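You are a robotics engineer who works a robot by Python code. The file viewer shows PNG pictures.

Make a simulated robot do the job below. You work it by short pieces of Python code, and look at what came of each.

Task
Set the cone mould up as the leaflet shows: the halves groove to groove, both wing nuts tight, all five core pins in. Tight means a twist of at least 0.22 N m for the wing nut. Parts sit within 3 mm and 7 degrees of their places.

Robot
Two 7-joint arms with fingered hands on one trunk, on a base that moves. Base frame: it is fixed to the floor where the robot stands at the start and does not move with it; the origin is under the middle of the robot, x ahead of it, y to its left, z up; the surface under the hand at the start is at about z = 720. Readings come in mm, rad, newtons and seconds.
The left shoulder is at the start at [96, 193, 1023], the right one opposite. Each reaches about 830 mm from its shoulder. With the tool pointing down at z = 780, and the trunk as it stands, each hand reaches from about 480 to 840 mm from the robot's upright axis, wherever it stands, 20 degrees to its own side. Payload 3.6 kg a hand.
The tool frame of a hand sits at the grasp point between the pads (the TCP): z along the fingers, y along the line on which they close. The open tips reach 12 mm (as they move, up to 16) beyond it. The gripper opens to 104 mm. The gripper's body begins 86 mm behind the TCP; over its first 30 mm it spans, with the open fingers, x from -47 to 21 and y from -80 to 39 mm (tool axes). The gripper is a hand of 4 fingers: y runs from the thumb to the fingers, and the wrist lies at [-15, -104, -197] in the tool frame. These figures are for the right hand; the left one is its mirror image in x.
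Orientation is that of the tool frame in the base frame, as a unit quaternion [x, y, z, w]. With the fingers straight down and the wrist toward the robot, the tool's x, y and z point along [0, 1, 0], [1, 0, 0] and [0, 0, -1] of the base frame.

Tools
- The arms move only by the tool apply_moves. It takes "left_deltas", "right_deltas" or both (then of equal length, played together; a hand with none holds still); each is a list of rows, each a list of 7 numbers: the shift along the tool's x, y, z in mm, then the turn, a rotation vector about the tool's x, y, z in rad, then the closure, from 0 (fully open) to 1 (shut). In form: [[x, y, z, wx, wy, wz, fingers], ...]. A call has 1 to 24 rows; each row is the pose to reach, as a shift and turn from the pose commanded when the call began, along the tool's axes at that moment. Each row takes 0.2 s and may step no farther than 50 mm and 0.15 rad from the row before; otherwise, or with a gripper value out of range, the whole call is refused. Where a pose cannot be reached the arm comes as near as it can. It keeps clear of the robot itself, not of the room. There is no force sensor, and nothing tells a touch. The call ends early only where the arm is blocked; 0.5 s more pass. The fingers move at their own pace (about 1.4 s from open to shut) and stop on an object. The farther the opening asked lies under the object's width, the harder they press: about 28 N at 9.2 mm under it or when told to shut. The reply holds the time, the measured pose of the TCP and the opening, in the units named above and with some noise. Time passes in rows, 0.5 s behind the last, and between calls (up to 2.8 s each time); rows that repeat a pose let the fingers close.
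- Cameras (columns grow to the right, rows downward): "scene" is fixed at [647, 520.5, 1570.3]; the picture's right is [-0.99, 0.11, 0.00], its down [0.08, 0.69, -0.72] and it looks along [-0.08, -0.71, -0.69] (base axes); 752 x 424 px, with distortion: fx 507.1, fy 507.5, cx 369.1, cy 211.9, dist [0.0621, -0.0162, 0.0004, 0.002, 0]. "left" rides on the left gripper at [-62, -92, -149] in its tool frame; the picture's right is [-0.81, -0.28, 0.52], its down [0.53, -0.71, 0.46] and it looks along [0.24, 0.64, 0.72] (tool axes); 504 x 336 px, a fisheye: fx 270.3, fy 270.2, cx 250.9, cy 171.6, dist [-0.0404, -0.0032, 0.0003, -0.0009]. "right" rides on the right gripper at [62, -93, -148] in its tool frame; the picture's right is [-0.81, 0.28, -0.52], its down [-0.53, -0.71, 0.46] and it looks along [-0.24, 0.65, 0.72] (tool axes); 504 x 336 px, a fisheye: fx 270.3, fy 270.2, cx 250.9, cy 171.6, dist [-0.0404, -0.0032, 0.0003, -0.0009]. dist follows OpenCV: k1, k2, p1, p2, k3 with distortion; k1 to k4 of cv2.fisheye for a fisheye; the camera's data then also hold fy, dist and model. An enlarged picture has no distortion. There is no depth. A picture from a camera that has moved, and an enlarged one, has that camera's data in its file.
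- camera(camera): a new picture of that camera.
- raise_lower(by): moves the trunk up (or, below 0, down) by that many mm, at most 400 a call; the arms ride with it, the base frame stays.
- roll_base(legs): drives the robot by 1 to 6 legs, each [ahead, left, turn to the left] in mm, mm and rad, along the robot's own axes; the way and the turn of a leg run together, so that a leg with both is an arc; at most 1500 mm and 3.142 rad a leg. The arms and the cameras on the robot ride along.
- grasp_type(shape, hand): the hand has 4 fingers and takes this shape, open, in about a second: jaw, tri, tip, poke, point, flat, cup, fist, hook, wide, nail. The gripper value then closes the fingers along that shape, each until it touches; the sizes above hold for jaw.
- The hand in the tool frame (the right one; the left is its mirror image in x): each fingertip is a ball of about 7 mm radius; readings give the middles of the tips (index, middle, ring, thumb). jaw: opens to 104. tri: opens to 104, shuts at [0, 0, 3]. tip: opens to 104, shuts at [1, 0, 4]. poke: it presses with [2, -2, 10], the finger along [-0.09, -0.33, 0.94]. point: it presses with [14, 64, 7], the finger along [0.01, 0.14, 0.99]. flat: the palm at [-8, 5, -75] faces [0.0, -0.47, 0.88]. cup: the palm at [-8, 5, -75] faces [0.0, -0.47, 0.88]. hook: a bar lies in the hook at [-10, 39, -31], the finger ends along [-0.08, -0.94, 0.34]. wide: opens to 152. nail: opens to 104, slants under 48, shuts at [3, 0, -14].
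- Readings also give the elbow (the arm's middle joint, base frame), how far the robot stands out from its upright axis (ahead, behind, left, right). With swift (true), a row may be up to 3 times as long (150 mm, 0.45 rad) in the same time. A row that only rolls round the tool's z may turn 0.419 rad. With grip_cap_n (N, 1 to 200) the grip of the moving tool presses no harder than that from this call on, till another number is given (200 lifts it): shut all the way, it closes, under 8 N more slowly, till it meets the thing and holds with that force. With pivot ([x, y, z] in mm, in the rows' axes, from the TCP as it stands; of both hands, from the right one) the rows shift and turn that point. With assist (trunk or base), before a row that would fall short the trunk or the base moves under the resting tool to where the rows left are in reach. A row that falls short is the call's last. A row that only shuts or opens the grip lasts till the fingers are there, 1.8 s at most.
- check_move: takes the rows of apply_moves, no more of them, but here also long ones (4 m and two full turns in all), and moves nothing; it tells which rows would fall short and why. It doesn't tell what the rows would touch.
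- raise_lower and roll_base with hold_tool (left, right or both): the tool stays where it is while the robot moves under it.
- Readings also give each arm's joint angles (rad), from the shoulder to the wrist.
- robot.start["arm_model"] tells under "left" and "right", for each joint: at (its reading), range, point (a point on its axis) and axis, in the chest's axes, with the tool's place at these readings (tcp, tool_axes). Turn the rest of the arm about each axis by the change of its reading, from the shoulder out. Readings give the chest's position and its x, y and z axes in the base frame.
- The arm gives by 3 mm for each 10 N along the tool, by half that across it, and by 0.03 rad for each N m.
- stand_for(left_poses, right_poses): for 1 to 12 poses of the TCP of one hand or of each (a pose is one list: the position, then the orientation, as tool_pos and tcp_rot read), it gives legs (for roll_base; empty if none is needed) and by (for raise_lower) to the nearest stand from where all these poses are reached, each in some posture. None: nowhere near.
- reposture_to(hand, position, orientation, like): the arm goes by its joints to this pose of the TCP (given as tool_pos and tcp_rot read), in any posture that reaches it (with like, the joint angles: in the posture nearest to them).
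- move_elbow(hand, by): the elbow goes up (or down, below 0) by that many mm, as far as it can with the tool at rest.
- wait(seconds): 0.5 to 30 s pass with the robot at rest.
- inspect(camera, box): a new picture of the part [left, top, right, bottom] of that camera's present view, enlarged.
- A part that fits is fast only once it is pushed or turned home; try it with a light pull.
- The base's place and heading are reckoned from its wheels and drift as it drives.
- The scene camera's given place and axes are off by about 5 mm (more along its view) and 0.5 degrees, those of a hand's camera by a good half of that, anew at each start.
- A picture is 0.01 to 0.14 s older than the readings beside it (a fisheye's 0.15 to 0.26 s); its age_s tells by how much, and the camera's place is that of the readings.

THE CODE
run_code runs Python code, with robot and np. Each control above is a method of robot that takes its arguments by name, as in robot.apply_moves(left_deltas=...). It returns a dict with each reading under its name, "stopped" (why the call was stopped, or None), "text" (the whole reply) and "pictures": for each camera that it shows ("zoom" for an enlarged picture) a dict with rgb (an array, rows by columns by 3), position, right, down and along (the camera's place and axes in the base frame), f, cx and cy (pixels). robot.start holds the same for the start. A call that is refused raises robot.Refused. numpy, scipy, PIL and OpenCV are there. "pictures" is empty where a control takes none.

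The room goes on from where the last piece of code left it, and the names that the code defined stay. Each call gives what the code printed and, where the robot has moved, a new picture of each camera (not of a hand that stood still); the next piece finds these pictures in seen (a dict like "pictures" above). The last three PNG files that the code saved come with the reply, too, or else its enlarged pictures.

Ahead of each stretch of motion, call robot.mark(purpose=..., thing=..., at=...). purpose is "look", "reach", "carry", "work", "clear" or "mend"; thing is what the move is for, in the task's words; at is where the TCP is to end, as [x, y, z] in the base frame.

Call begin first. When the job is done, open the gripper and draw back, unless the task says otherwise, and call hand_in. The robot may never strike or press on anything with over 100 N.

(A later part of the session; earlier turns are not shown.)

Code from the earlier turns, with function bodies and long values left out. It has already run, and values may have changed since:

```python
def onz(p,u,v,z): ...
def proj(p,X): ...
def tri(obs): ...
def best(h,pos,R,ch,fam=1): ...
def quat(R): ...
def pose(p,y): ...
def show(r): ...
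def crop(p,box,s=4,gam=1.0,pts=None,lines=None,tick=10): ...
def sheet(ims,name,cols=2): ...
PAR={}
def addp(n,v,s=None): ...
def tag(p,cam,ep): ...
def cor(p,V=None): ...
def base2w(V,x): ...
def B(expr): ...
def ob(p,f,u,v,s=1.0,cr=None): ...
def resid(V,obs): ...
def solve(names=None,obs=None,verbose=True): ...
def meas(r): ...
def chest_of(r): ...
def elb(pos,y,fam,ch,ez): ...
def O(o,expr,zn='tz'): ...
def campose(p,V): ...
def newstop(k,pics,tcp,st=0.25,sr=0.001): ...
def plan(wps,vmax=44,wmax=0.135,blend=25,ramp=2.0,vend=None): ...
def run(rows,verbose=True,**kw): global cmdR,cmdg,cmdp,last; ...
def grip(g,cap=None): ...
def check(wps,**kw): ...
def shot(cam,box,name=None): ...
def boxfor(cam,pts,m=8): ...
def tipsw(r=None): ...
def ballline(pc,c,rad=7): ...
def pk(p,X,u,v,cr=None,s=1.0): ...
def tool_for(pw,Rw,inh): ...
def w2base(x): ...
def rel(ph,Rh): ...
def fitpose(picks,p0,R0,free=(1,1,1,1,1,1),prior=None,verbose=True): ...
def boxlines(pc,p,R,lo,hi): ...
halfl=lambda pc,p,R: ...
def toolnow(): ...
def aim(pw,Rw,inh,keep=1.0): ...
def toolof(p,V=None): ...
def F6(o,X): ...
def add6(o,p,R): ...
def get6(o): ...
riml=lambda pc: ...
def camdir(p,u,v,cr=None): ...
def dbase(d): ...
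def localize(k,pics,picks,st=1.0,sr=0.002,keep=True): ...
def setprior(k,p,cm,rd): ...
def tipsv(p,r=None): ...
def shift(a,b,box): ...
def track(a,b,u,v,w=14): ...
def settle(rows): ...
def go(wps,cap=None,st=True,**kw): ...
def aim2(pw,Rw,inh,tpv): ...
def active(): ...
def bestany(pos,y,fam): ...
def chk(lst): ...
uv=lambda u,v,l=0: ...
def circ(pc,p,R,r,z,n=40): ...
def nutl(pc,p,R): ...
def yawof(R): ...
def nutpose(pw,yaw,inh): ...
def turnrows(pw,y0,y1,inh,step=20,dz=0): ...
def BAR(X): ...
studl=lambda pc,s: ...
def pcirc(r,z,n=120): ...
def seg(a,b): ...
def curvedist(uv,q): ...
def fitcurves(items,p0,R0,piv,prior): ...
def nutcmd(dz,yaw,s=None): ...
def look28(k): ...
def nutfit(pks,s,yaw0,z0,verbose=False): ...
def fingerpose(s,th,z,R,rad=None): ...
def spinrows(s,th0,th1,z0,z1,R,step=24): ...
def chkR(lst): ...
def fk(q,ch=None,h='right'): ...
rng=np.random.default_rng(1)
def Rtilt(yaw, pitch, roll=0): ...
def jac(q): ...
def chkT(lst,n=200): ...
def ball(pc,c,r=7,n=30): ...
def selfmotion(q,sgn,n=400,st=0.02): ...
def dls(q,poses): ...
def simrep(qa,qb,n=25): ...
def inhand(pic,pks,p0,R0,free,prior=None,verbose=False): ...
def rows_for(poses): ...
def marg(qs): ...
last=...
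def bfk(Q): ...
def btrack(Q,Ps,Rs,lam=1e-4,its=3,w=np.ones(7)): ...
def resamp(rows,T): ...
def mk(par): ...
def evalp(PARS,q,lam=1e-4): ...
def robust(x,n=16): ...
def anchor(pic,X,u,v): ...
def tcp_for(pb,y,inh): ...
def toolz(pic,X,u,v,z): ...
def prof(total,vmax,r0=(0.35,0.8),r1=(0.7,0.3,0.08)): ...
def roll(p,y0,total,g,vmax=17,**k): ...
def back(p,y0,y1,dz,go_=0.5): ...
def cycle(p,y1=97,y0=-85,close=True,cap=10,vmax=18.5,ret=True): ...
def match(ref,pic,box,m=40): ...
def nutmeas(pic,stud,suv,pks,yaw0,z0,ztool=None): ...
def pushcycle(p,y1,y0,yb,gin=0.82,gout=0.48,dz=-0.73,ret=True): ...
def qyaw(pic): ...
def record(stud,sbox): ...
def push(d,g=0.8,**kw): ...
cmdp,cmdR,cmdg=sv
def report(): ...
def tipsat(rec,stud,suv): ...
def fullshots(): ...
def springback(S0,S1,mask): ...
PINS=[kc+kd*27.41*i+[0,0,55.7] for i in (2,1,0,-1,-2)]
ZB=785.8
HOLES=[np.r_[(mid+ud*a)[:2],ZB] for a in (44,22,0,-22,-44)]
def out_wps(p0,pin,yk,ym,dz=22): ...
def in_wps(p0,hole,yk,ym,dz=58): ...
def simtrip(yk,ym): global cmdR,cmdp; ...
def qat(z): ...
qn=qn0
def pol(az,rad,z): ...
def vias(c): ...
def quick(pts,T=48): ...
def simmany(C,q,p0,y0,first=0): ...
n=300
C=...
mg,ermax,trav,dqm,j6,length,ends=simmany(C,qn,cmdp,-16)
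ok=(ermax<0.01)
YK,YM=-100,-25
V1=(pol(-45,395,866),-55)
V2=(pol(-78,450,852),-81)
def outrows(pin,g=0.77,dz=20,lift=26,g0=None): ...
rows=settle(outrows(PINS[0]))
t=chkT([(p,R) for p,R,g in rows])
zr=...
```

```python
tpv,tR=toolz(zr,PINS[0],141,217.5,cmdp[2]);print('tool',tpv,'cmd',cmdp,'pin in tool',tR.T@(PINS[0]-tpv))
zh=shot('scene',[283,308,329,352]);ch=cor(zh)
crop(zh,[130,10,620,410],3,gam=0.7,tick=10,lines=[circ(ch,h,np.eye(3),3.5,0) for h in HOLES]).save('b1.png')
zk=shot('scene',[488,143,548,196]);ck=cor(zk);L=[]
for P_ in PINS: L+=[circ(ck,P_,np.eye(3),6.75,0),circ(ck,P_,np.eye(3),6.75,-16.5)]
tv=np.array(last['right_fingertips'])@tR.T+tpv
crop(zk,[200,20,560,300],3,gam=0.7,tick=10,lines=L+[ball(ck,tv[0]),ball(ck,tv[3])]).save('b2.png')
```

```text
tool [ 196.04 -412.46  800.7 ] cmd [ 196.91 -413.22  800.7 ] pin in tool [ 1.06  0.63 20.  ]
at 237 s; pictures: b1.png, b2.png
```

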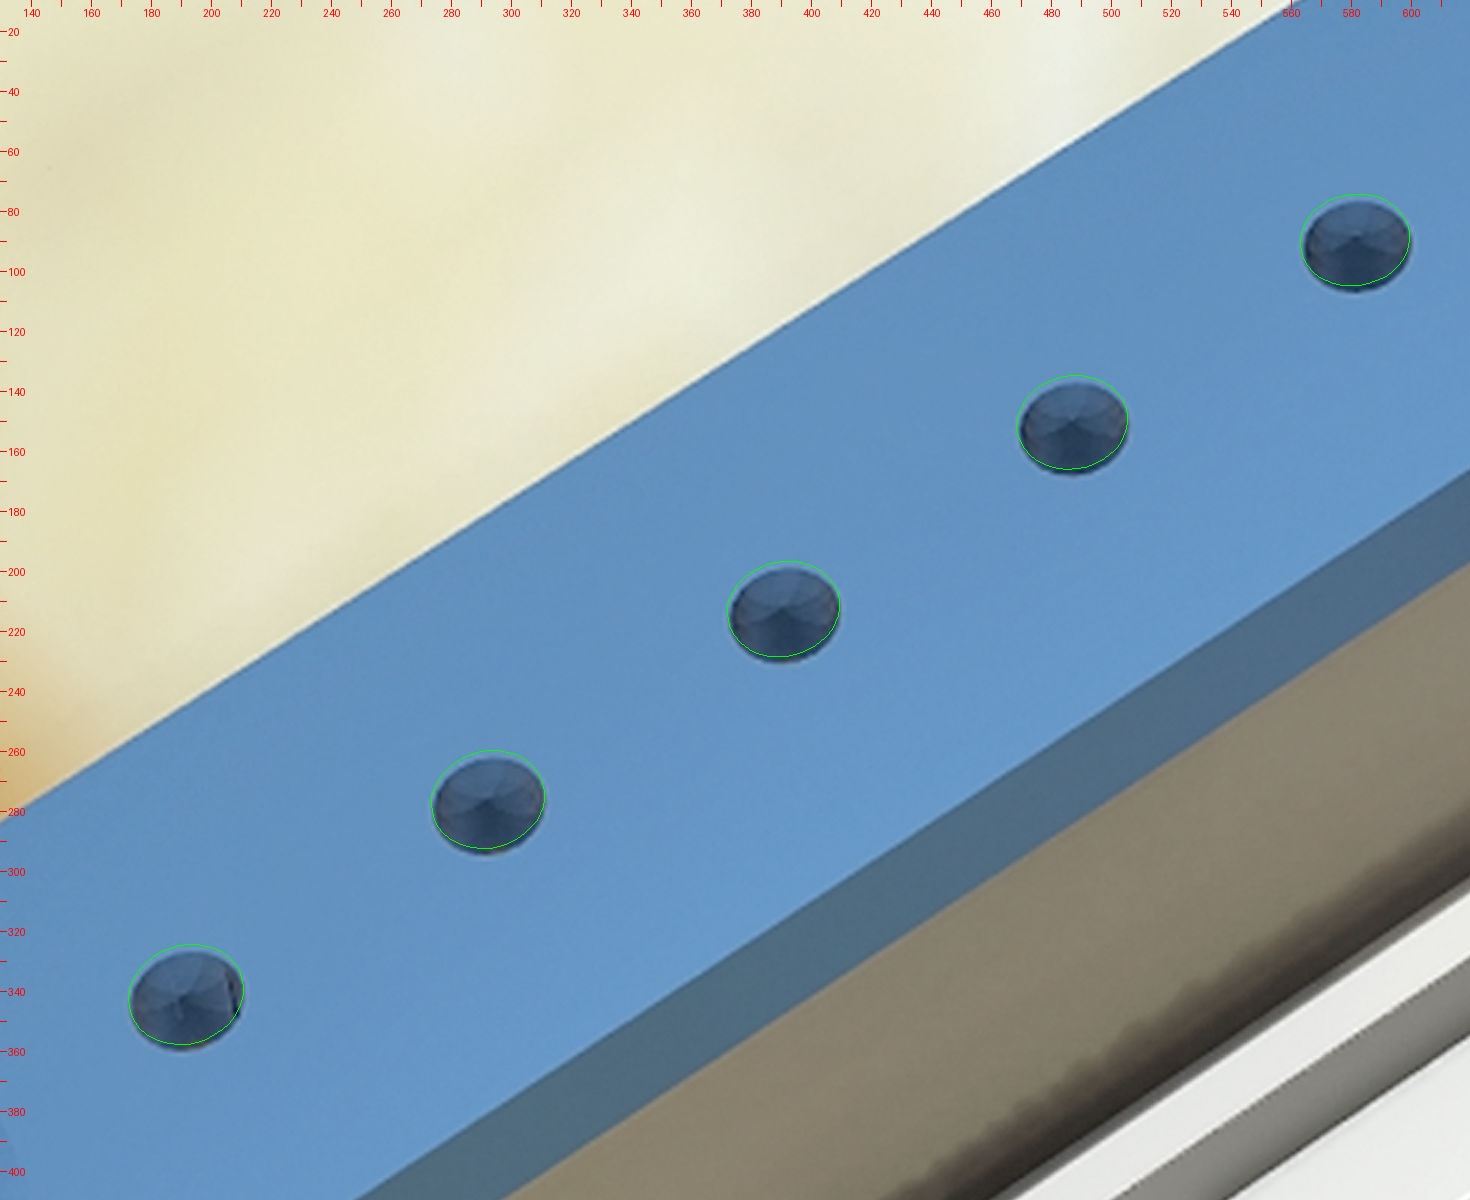

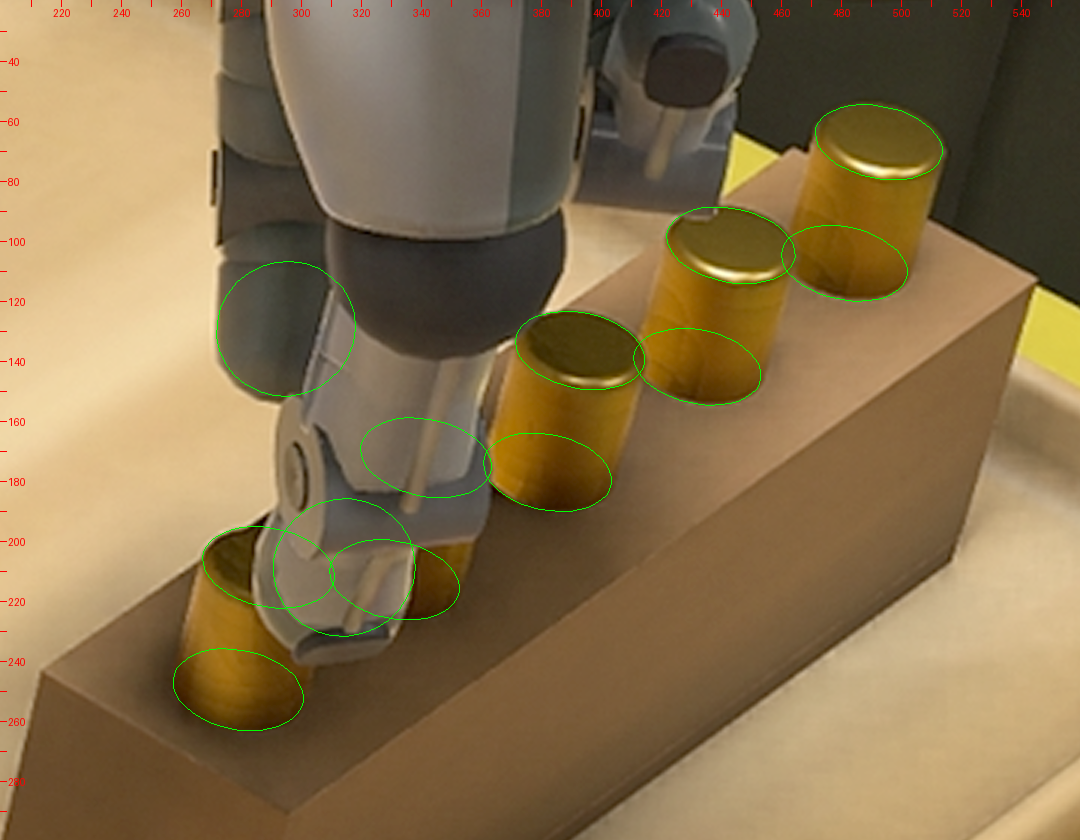

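```python
HOLES=[onz(ch,u,v,ZB) for u,v in [(191.7,343),(292.3,278),(391,214.3),(487.3,152.3),(581.7,91.3)]];print(np.array(HOLES))
tg=cmdp+cmdR@np.array([0.8,0.5,22.3])
rows=plan([(tg,YK,0.77)],vmax=14)+[(tg,cmdR,1.0)]
r=run(rows,grip_cap_n=15)
zr=shot('right',[205,180,285,260]);crop(zr,[60,60,460,460],3,gam=0.7,tick=10).save('b1.png')
```

```text
[[736.4   28.14 785.8 ]
 [717.88  16.28 785.8 ]
 [699.3    4.4  785.8 ]
 [680.78  -7.41 785.8 ]
 [662.22 -19.3  785.8 ]]
t 240.0 pos [ 196.9 -413.4  777.6] err [-0.71  0.45 -0.8 ] rot err [0.0042, 0.0016, 0.0023] open 7.6 g 1.0
  tips [[0.9, 11.6, 3.7], [-8.6, -3.9, -52.3], [-24.7, -7.7, -61.1], [0.0, -12.3, 3.4]] q [1.749, 2.447, -2.117, 1.918, 0.616, -0.7, 1.895] elbow [58.9, -169.9, 1186.6] chest z 1130.2
at 240 s; pictures: scene, right, b1.png
```

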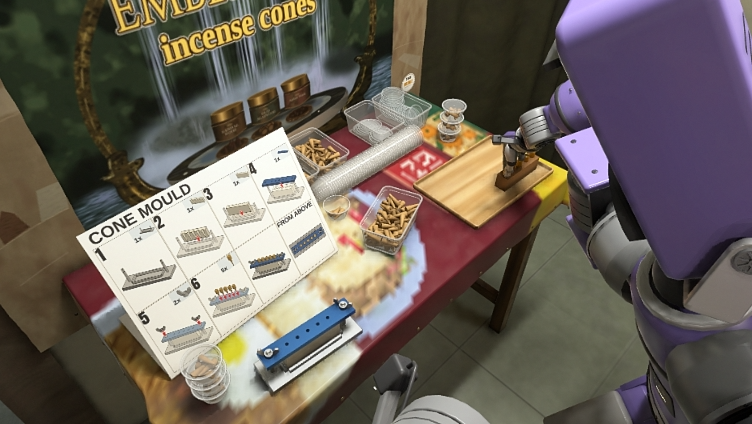

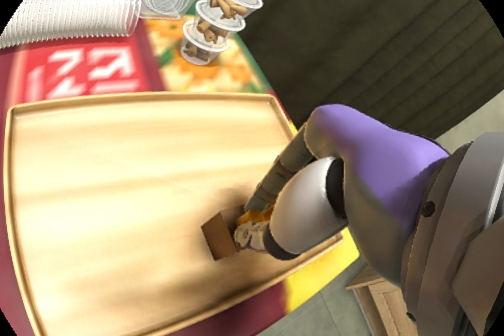

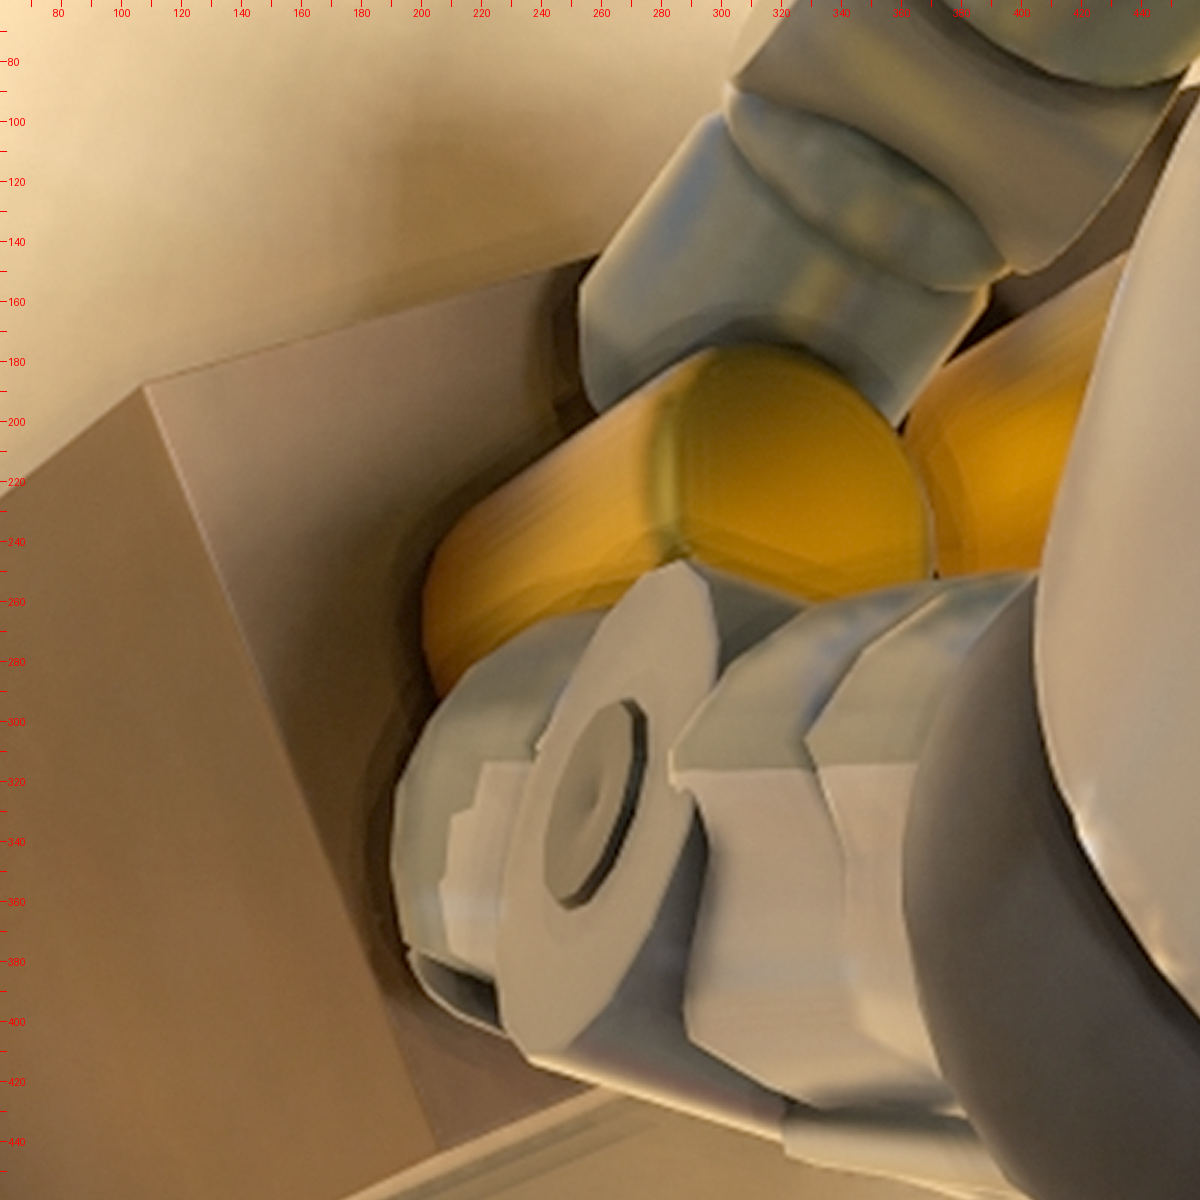

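```python
def inrows(hole,dz,off=np.zeros(3),lift=44):
    global cmdp
    p0=cmdp.copy();pre=[(p0+[0,0,z],cmdR,1.0) for z in (5,16,30)]
    cmdp=pre[-1][0]
    rows=plan([(p0+[0,0,lift+8],YK,1),(p0+[22,12,lift+26],YK+2,1),(V2[0]+[0,0,6],V2[1],1),(V1[0]+[0,0,8],V1[1],1),(hole+off+[-16,-20,dz+20],YM-1,1),(hole+off+[0,0,dz],YM,1)],blend=22,ramp=1.5)
    cmdp=p0;return pre+rows
rows=settle(inrows(HOLES[0],59));print(len(rows),[np.round(x[0]-cmdp).tolist() for x in rows[:6]])
t=chkT([(p,R) for p,R,g in rows][-24:]);print(t)
if t.startswith('every'):
    robot.mark(purpose='carry',thing='first core pin',at=[736,28,800])
    r=run(rows)
    zr=shot('right',[180,185,270,275]);zs=shot('scene',[255,300,315,355])
    tp,tR=toolof(zr,PAR)
    def pinl(c,top,R=np.eye(3)): return [circ(c,top,R,6.75,0),circ(c,top,R,6.75,-16.5),proj(c,[top,top+R@[0,0,-55]])]
    top=tp+tR@[0,0,-2.3]
    crop(zr,[0,0,504,504],3,gam=0.7,tick=10,lines=pinl(cor(zr),top)+[circ(cor(zr),h,np.eye(3),3.5,0) for h in HOLES[:2]]).save('b1.png')
    crop(zs,[160,0,600,421],3,gam=0.7,tick=10,lines=pinl(cor(zs),top)+[circ(cor(zs),h,np.eye(3),3.5,0) for h in HOLES[:2]]).save('b2.png')
```

```text
23 [[0.0, 0.0, 5.0], [0.0, 0.0, 16.0], [0.0, 0.0, 30.0], [3.0, 2.0, 51.0], [35.0, 13.0, 71.0], [77.0, 17.0, 74.0]]
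every row is in reach
t 245.1 pos [736.3  28.2 844.8] err [-0.1   0.06  0.  ] rot err [-0.0028, 0.0006, 0.0016] open 9.0 g 1
  tips [[0.9, 11.6, 3.7], [-7.4, -2.7, -58.2], [-25.0, -4.4, -66.9], [0.0, -12.3, 3.4]] q [1.515, 0.873, -1.075, 2.007, 0.588, -1.632, 1.379] elbow [464.0, -171.1, 1004.5] chest z 1129.5
at 245 s; pictures: scene, right, b1.png, b2.png
```

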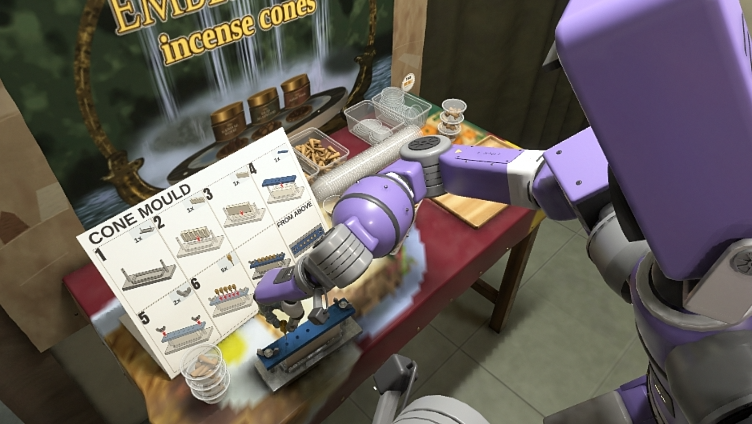

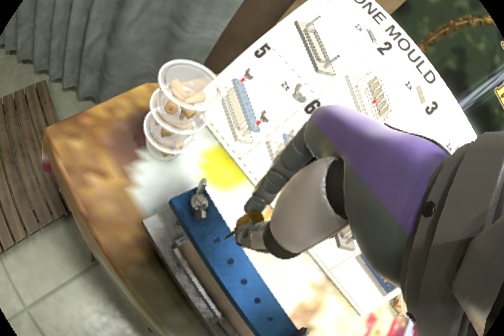

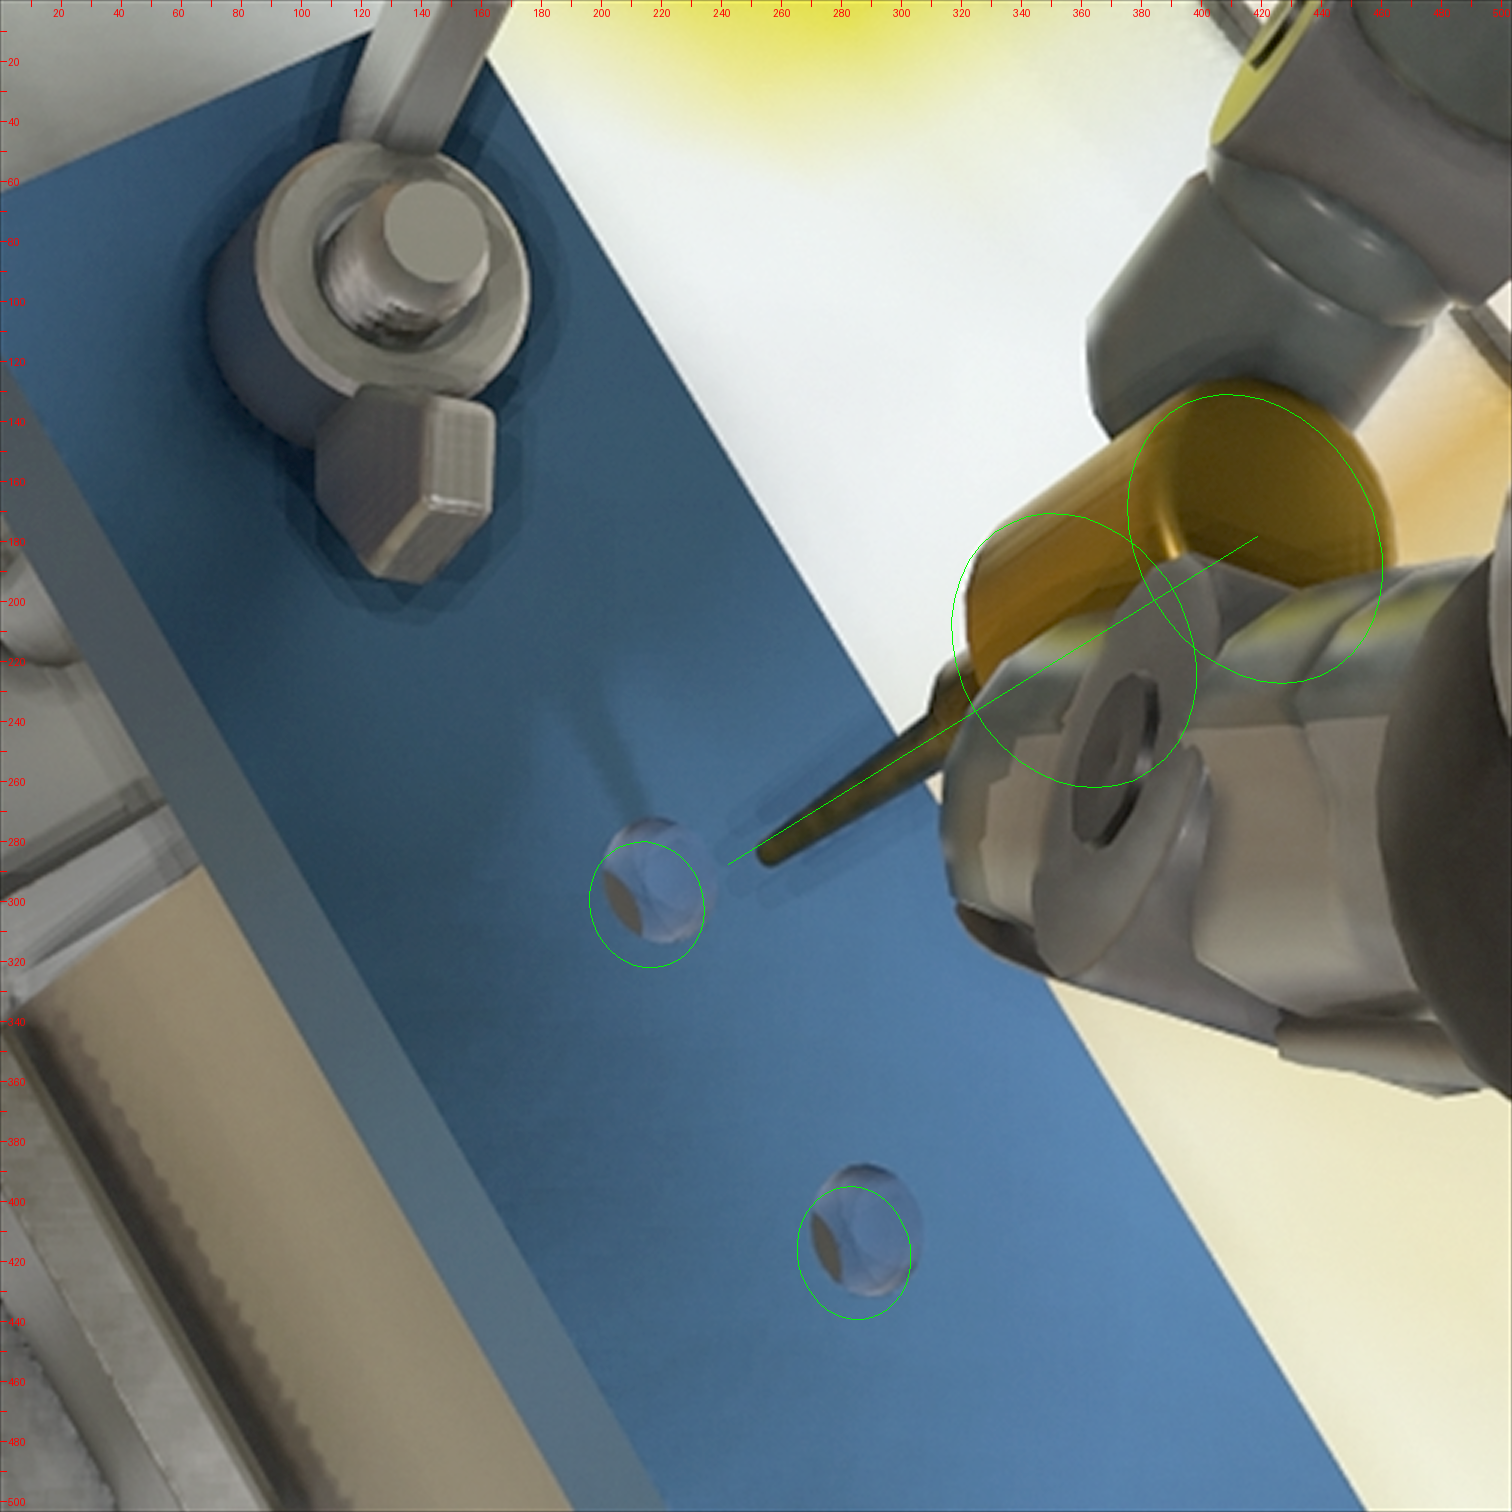

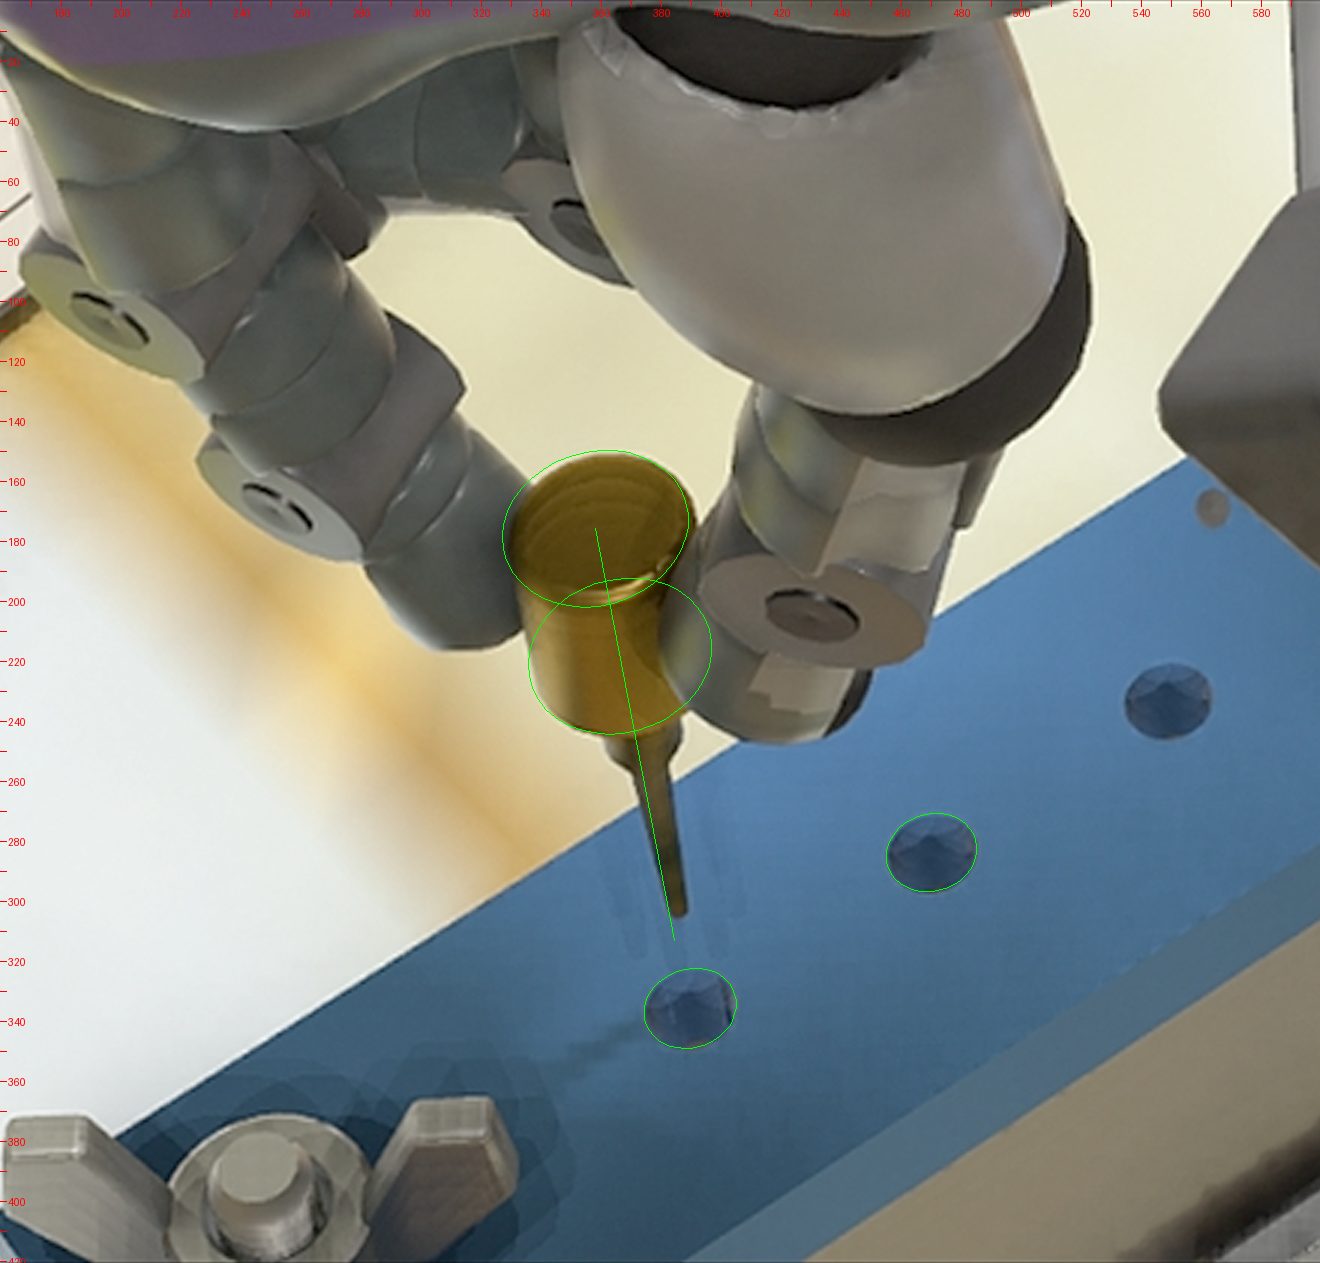

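```python
def pinmeas(zr,zs,hole,huv,tipr,tips,topr,tops):
    ca,sh=anchor(zr,hole,*huv);cs=cor(zs);T,e1=tri([(ca,*tipr),(cs,*tips)]);H_,e2=tri([(ca,*topr),(cs,*tops)])
    tp,tR=toolof(zr,PAR);tp=tp+sh
    print('tip-hole',T-hole,e1,'top-hole',H_-hole,e2,'length %.1f'%np.linalg.norm(H_-T),'\n tool-cmd',tp-cmdp,'tip in tool',tR.T@(T-tp),'top in tool',tR.T@(H_-tp))
    return T,H_,tp
T,H_,tp=pinmeas(zr,zs,HOLES[0],(219.5,292.5),(255.7,284.8),(386,303),(425,172),(360.3,175))
```

```text
tip-hole [-0.16 -3.62  7.25] [0.5, 0.5] top-hole [ 0.03 -2.   61.73] [0.0, 0.0] length 54.5 
 tool-cmd [-0.85 -1.13  0.09] tip in tool [-1.91  1.59 51.85] top in tool [-0.42  1.17 -2.63]
at 245 s; pictures: none, as the robot has not moved
```

```python
t1=cmdp+[0.5,1.9,0]
r=run([(t1+[0,0,-z],cmdR,1) for z in (2,6,10.5,12.8,13)])
zr=shot('right',[180,185,270,275]);zs=shot('scene',[262,310,310,355])
sheet([crop(zr,[180,120,470,340],3,gam=0.7,tick=10),crop(zs,[230,100,520,380],3,gam=0.7,tick=10)],'b1.png')
```

```text
t 246.3 pos [737.3  28.9 832.3] err [ 0.4  -1.14  0.5 ] rot err [-0.0028, 0.0006, -0.0001] open 8.2 g 1
  tips [[0.9, 11.6, 3.7], [-7.4, -2.7, -58.2], [-25.0, -4.4, -66.9], [0.0, -12.3, 3.4]] q [1.494, 0.862, -1.086, 1.99, 0.562, -1.611, 1.388] elbow [461.3, -165.8, 999.7] chest z 1129.5
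at 246 s; pictures: scene, right, b1.png
```

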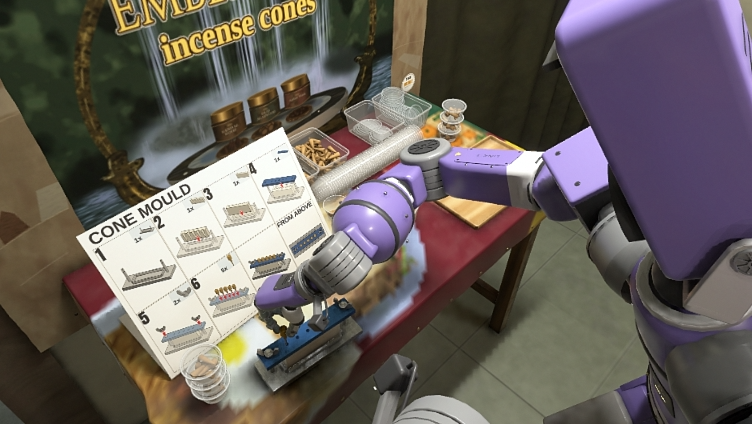

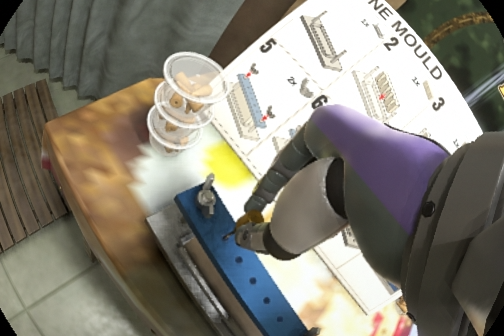

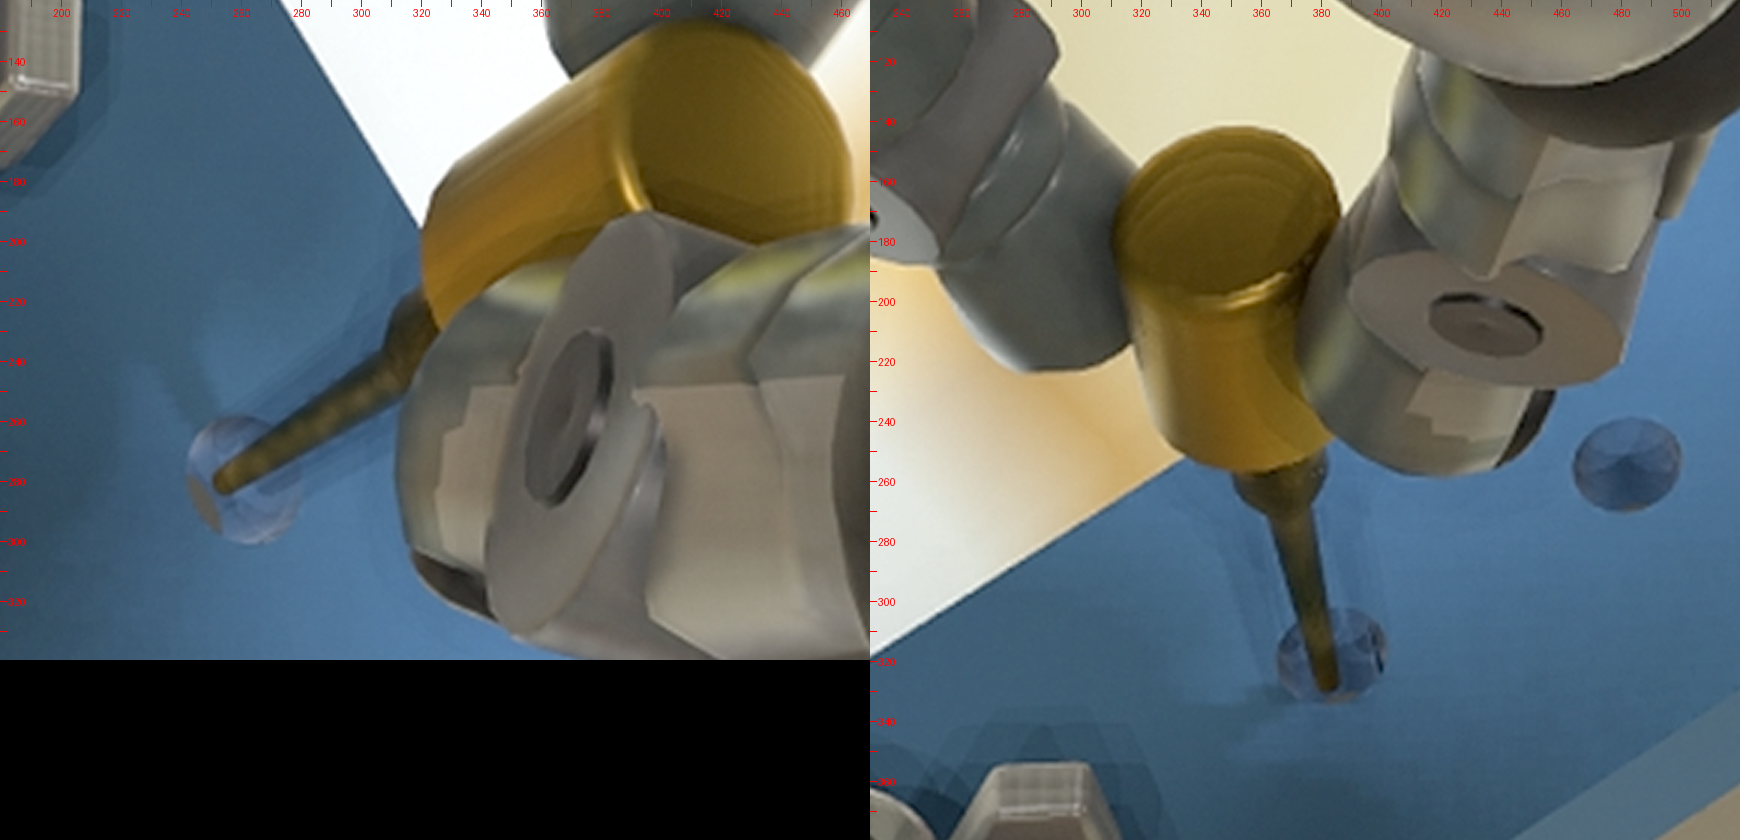

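```python
robot.mark(purpose='work',thing='first core pin',at=[736,28,799])
t1=np.r_[cmdp[:2]+[-0.5,0],0]
r=run([(t1+[0,0,z],cmdR,1) for z in (826,817,809,803.5,800,799.6)],grip_cap_n=25)
zr=shot('right',[180,185,270,275]);zs=shot('scene',[267,320,312,362]);cs=cor(zs)
sheet([crop(zr,[220,100,500,340],3,gam=0.7,tick=10),crop(zs,[230,60,520,340],3,gam=0.7,tick=10,lines=pinl(cs,HOLES[0]+[0,0,16.5])[:2])],'b1.png')
print(toolof(zr,PAR)[0]-cmdp)
```

```text
t 247.6 pos [736.1  29.8 798.9] err [-0.3  -0.24 -0.7 ] rot err [-0.0028, 0.0006, -0.0001] open 7.0 g 1
  tips [[0.9, 11.6, 3.7], [-7.4, -2.7, -58.2], [-25.0, -4.4, -66.9], [0.2, -11.0, 3.1]] q [1.433, 0.852, -1.108, 1.955, 0.497, -1.55, 1.407] elbow [453.9, -165.6, 985.1] chest z 1129.5
[-0.79 -0.52 -0.8 ]
at 248 s; pictures: scene, right, b1.png
```

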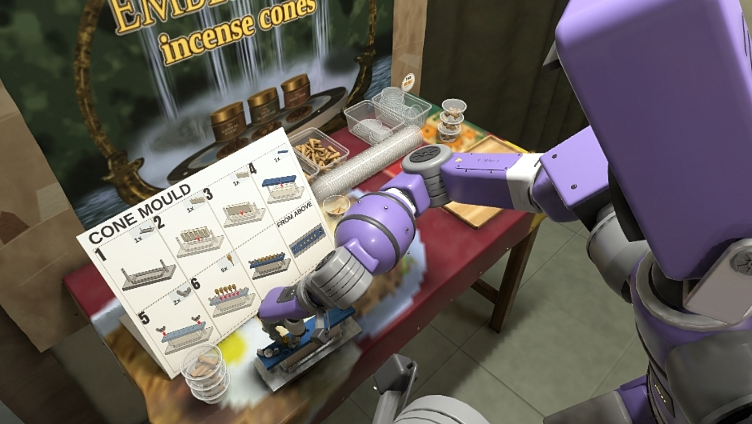

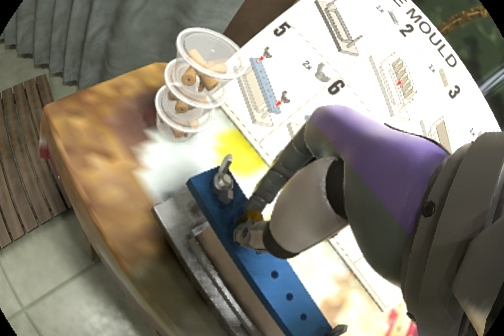

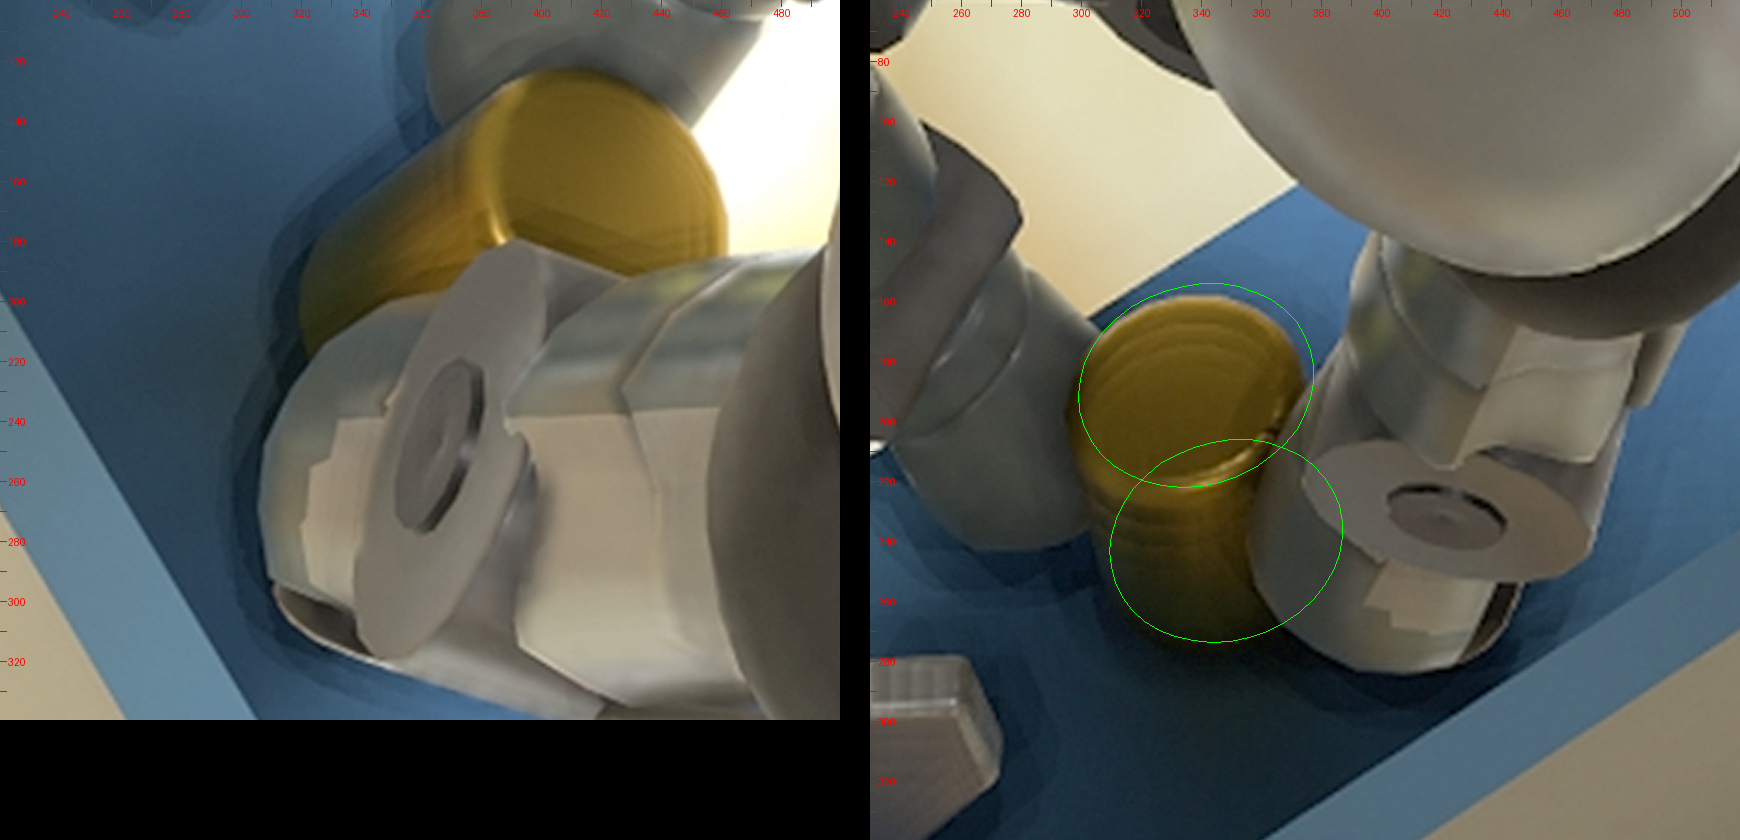

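```python
z0=zs;t1=cmdp.copy()
r=run([(t1+[0,0,-z],cmdR,1) for z in (2,4,4.9,5)],grip_cap_n=28)
zr=shot('right',[180,185,270,275]);zs=shot('scene',[267,320,312,362]);cs=cor(zs)
print(toolof(zr,PAR)[0]-cmdp,match(z0,zs,(305,152,365,190)))
sheet([crop(zr,[220,100,500,340],3,gam=0.7,tick=10),crop(zs,[230,60,520,340],3,gam=0.7,tick=10,lines=pinl(cs,HOLES[0]+[0,0,16.5])[:2])],'b1.png')
```

```text
t 248.8 pos [737.1  31.1 798.7] err [0.7  1.06 4.1 ] rot err [-0.0006, -0.0028, -0.0012] open 6.9 g 1
  tips [[0.9, 10.9, 3.9], [-7.4, -2.7, -58.2], [-25.0, -4.4, -66.9], [-0.3, -10.2, 3.2]] q [1.429, 0.85, -1.11, 1.953, 0.49, -1.545, 1.41] elbow [455.1, -164.4, 985.2] chest z 1129.4
[-1.28 -0.24  4.79] (1, 0, 0.98)
at 249 s; pictures: scene, b1.png
```

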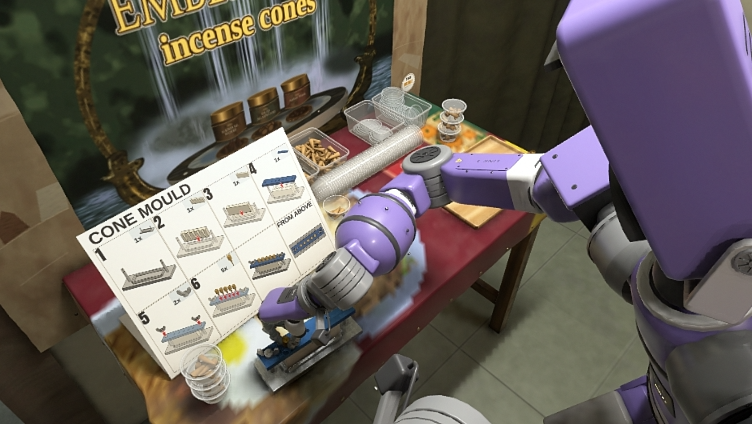

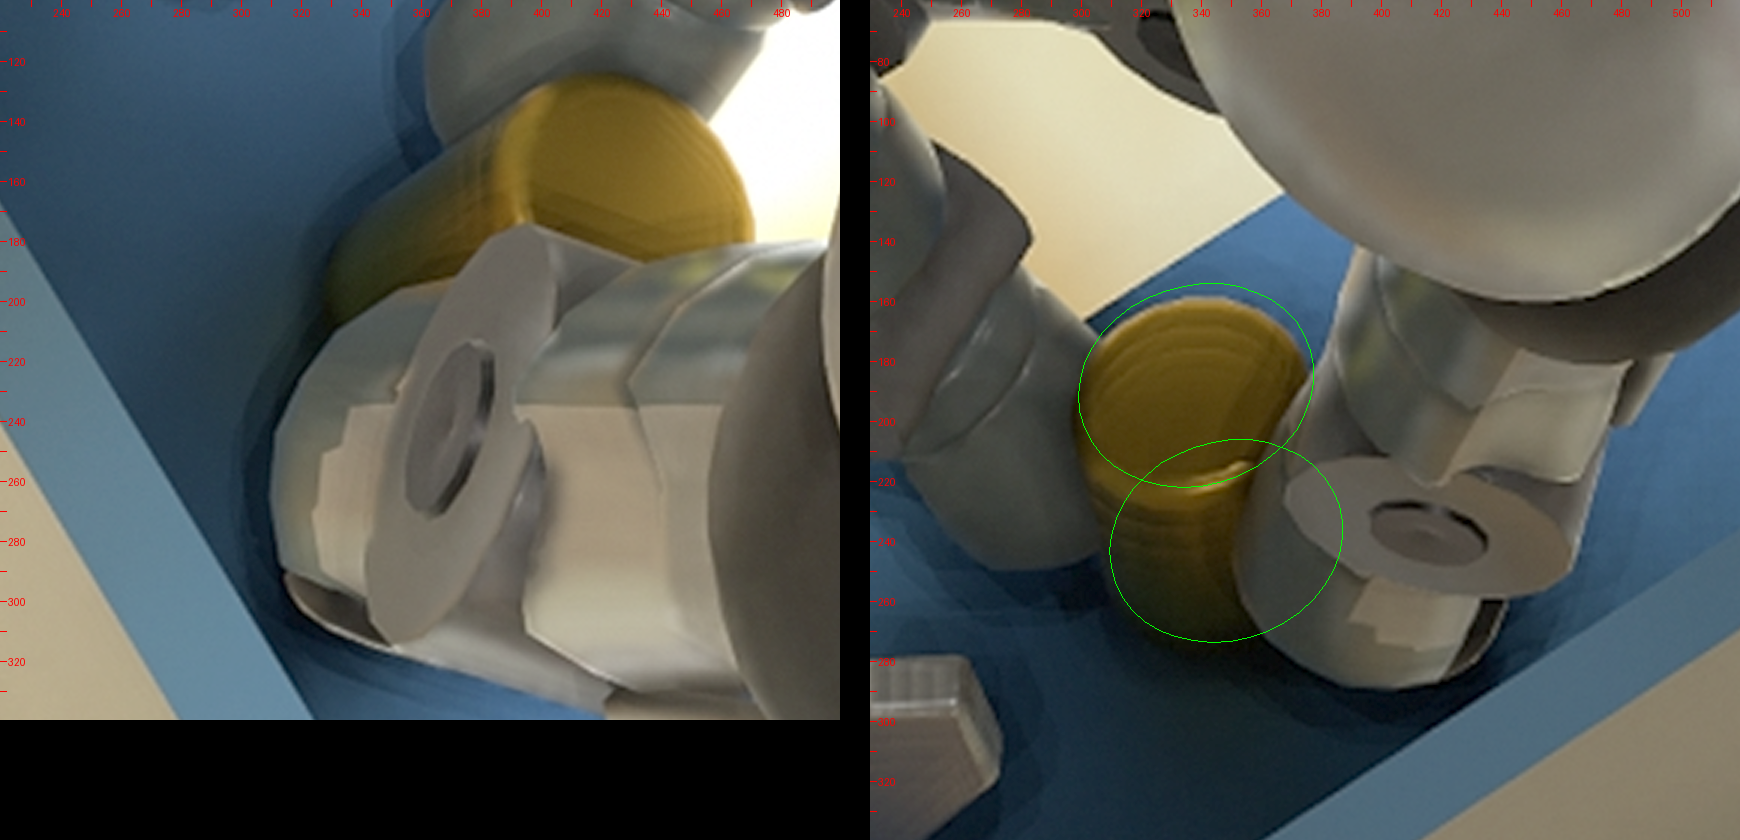

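```python
z0=zs
r=run([(np.r_[t1[:2],z],cmdR,1) for z in (797.5,800,801.4,801.5)])
zr=shot('right',[180,185,270,275]);zs=shot('scene',[267,320,312,362]);cs=cor(zs)
print(toolof(zr,PAR)[0]-cmdp,match(z0,zs,(305,152,365,190)))
sheet([crop(zr,[220,100,500,340],3,gam=0.7,tick=10),crop(zs,[230,60,520,340],3,gam=0.7,tick=10,lines=pinl(cs,HOLES[0]+[0,0,16.5])[:2])],'b1.png')
```

```text
t 249.9 pos [736.6  29.6 800.9] err [ 0.2  -0.44 -0.6 ] rot err [-0.0017, -0.0011, -0.0012] open 7.7 g 1
  tips [[0.9, 10.9, 3.9], [-7.7, -1.7, -59.7], [-25.0, -4.4, -66.9], [0.0, -10.5, 3.3]] q [1.435, 0.85, -1.105, 1.958, 0.499, -1.553, 1.403] elbow [455.7, -165.0, 987.0] chest z 1130.6
[ 0.53 -1.64  0.41] (33, -21, 0.88)
at 250 s; pictures: scene, right, b1.png
```

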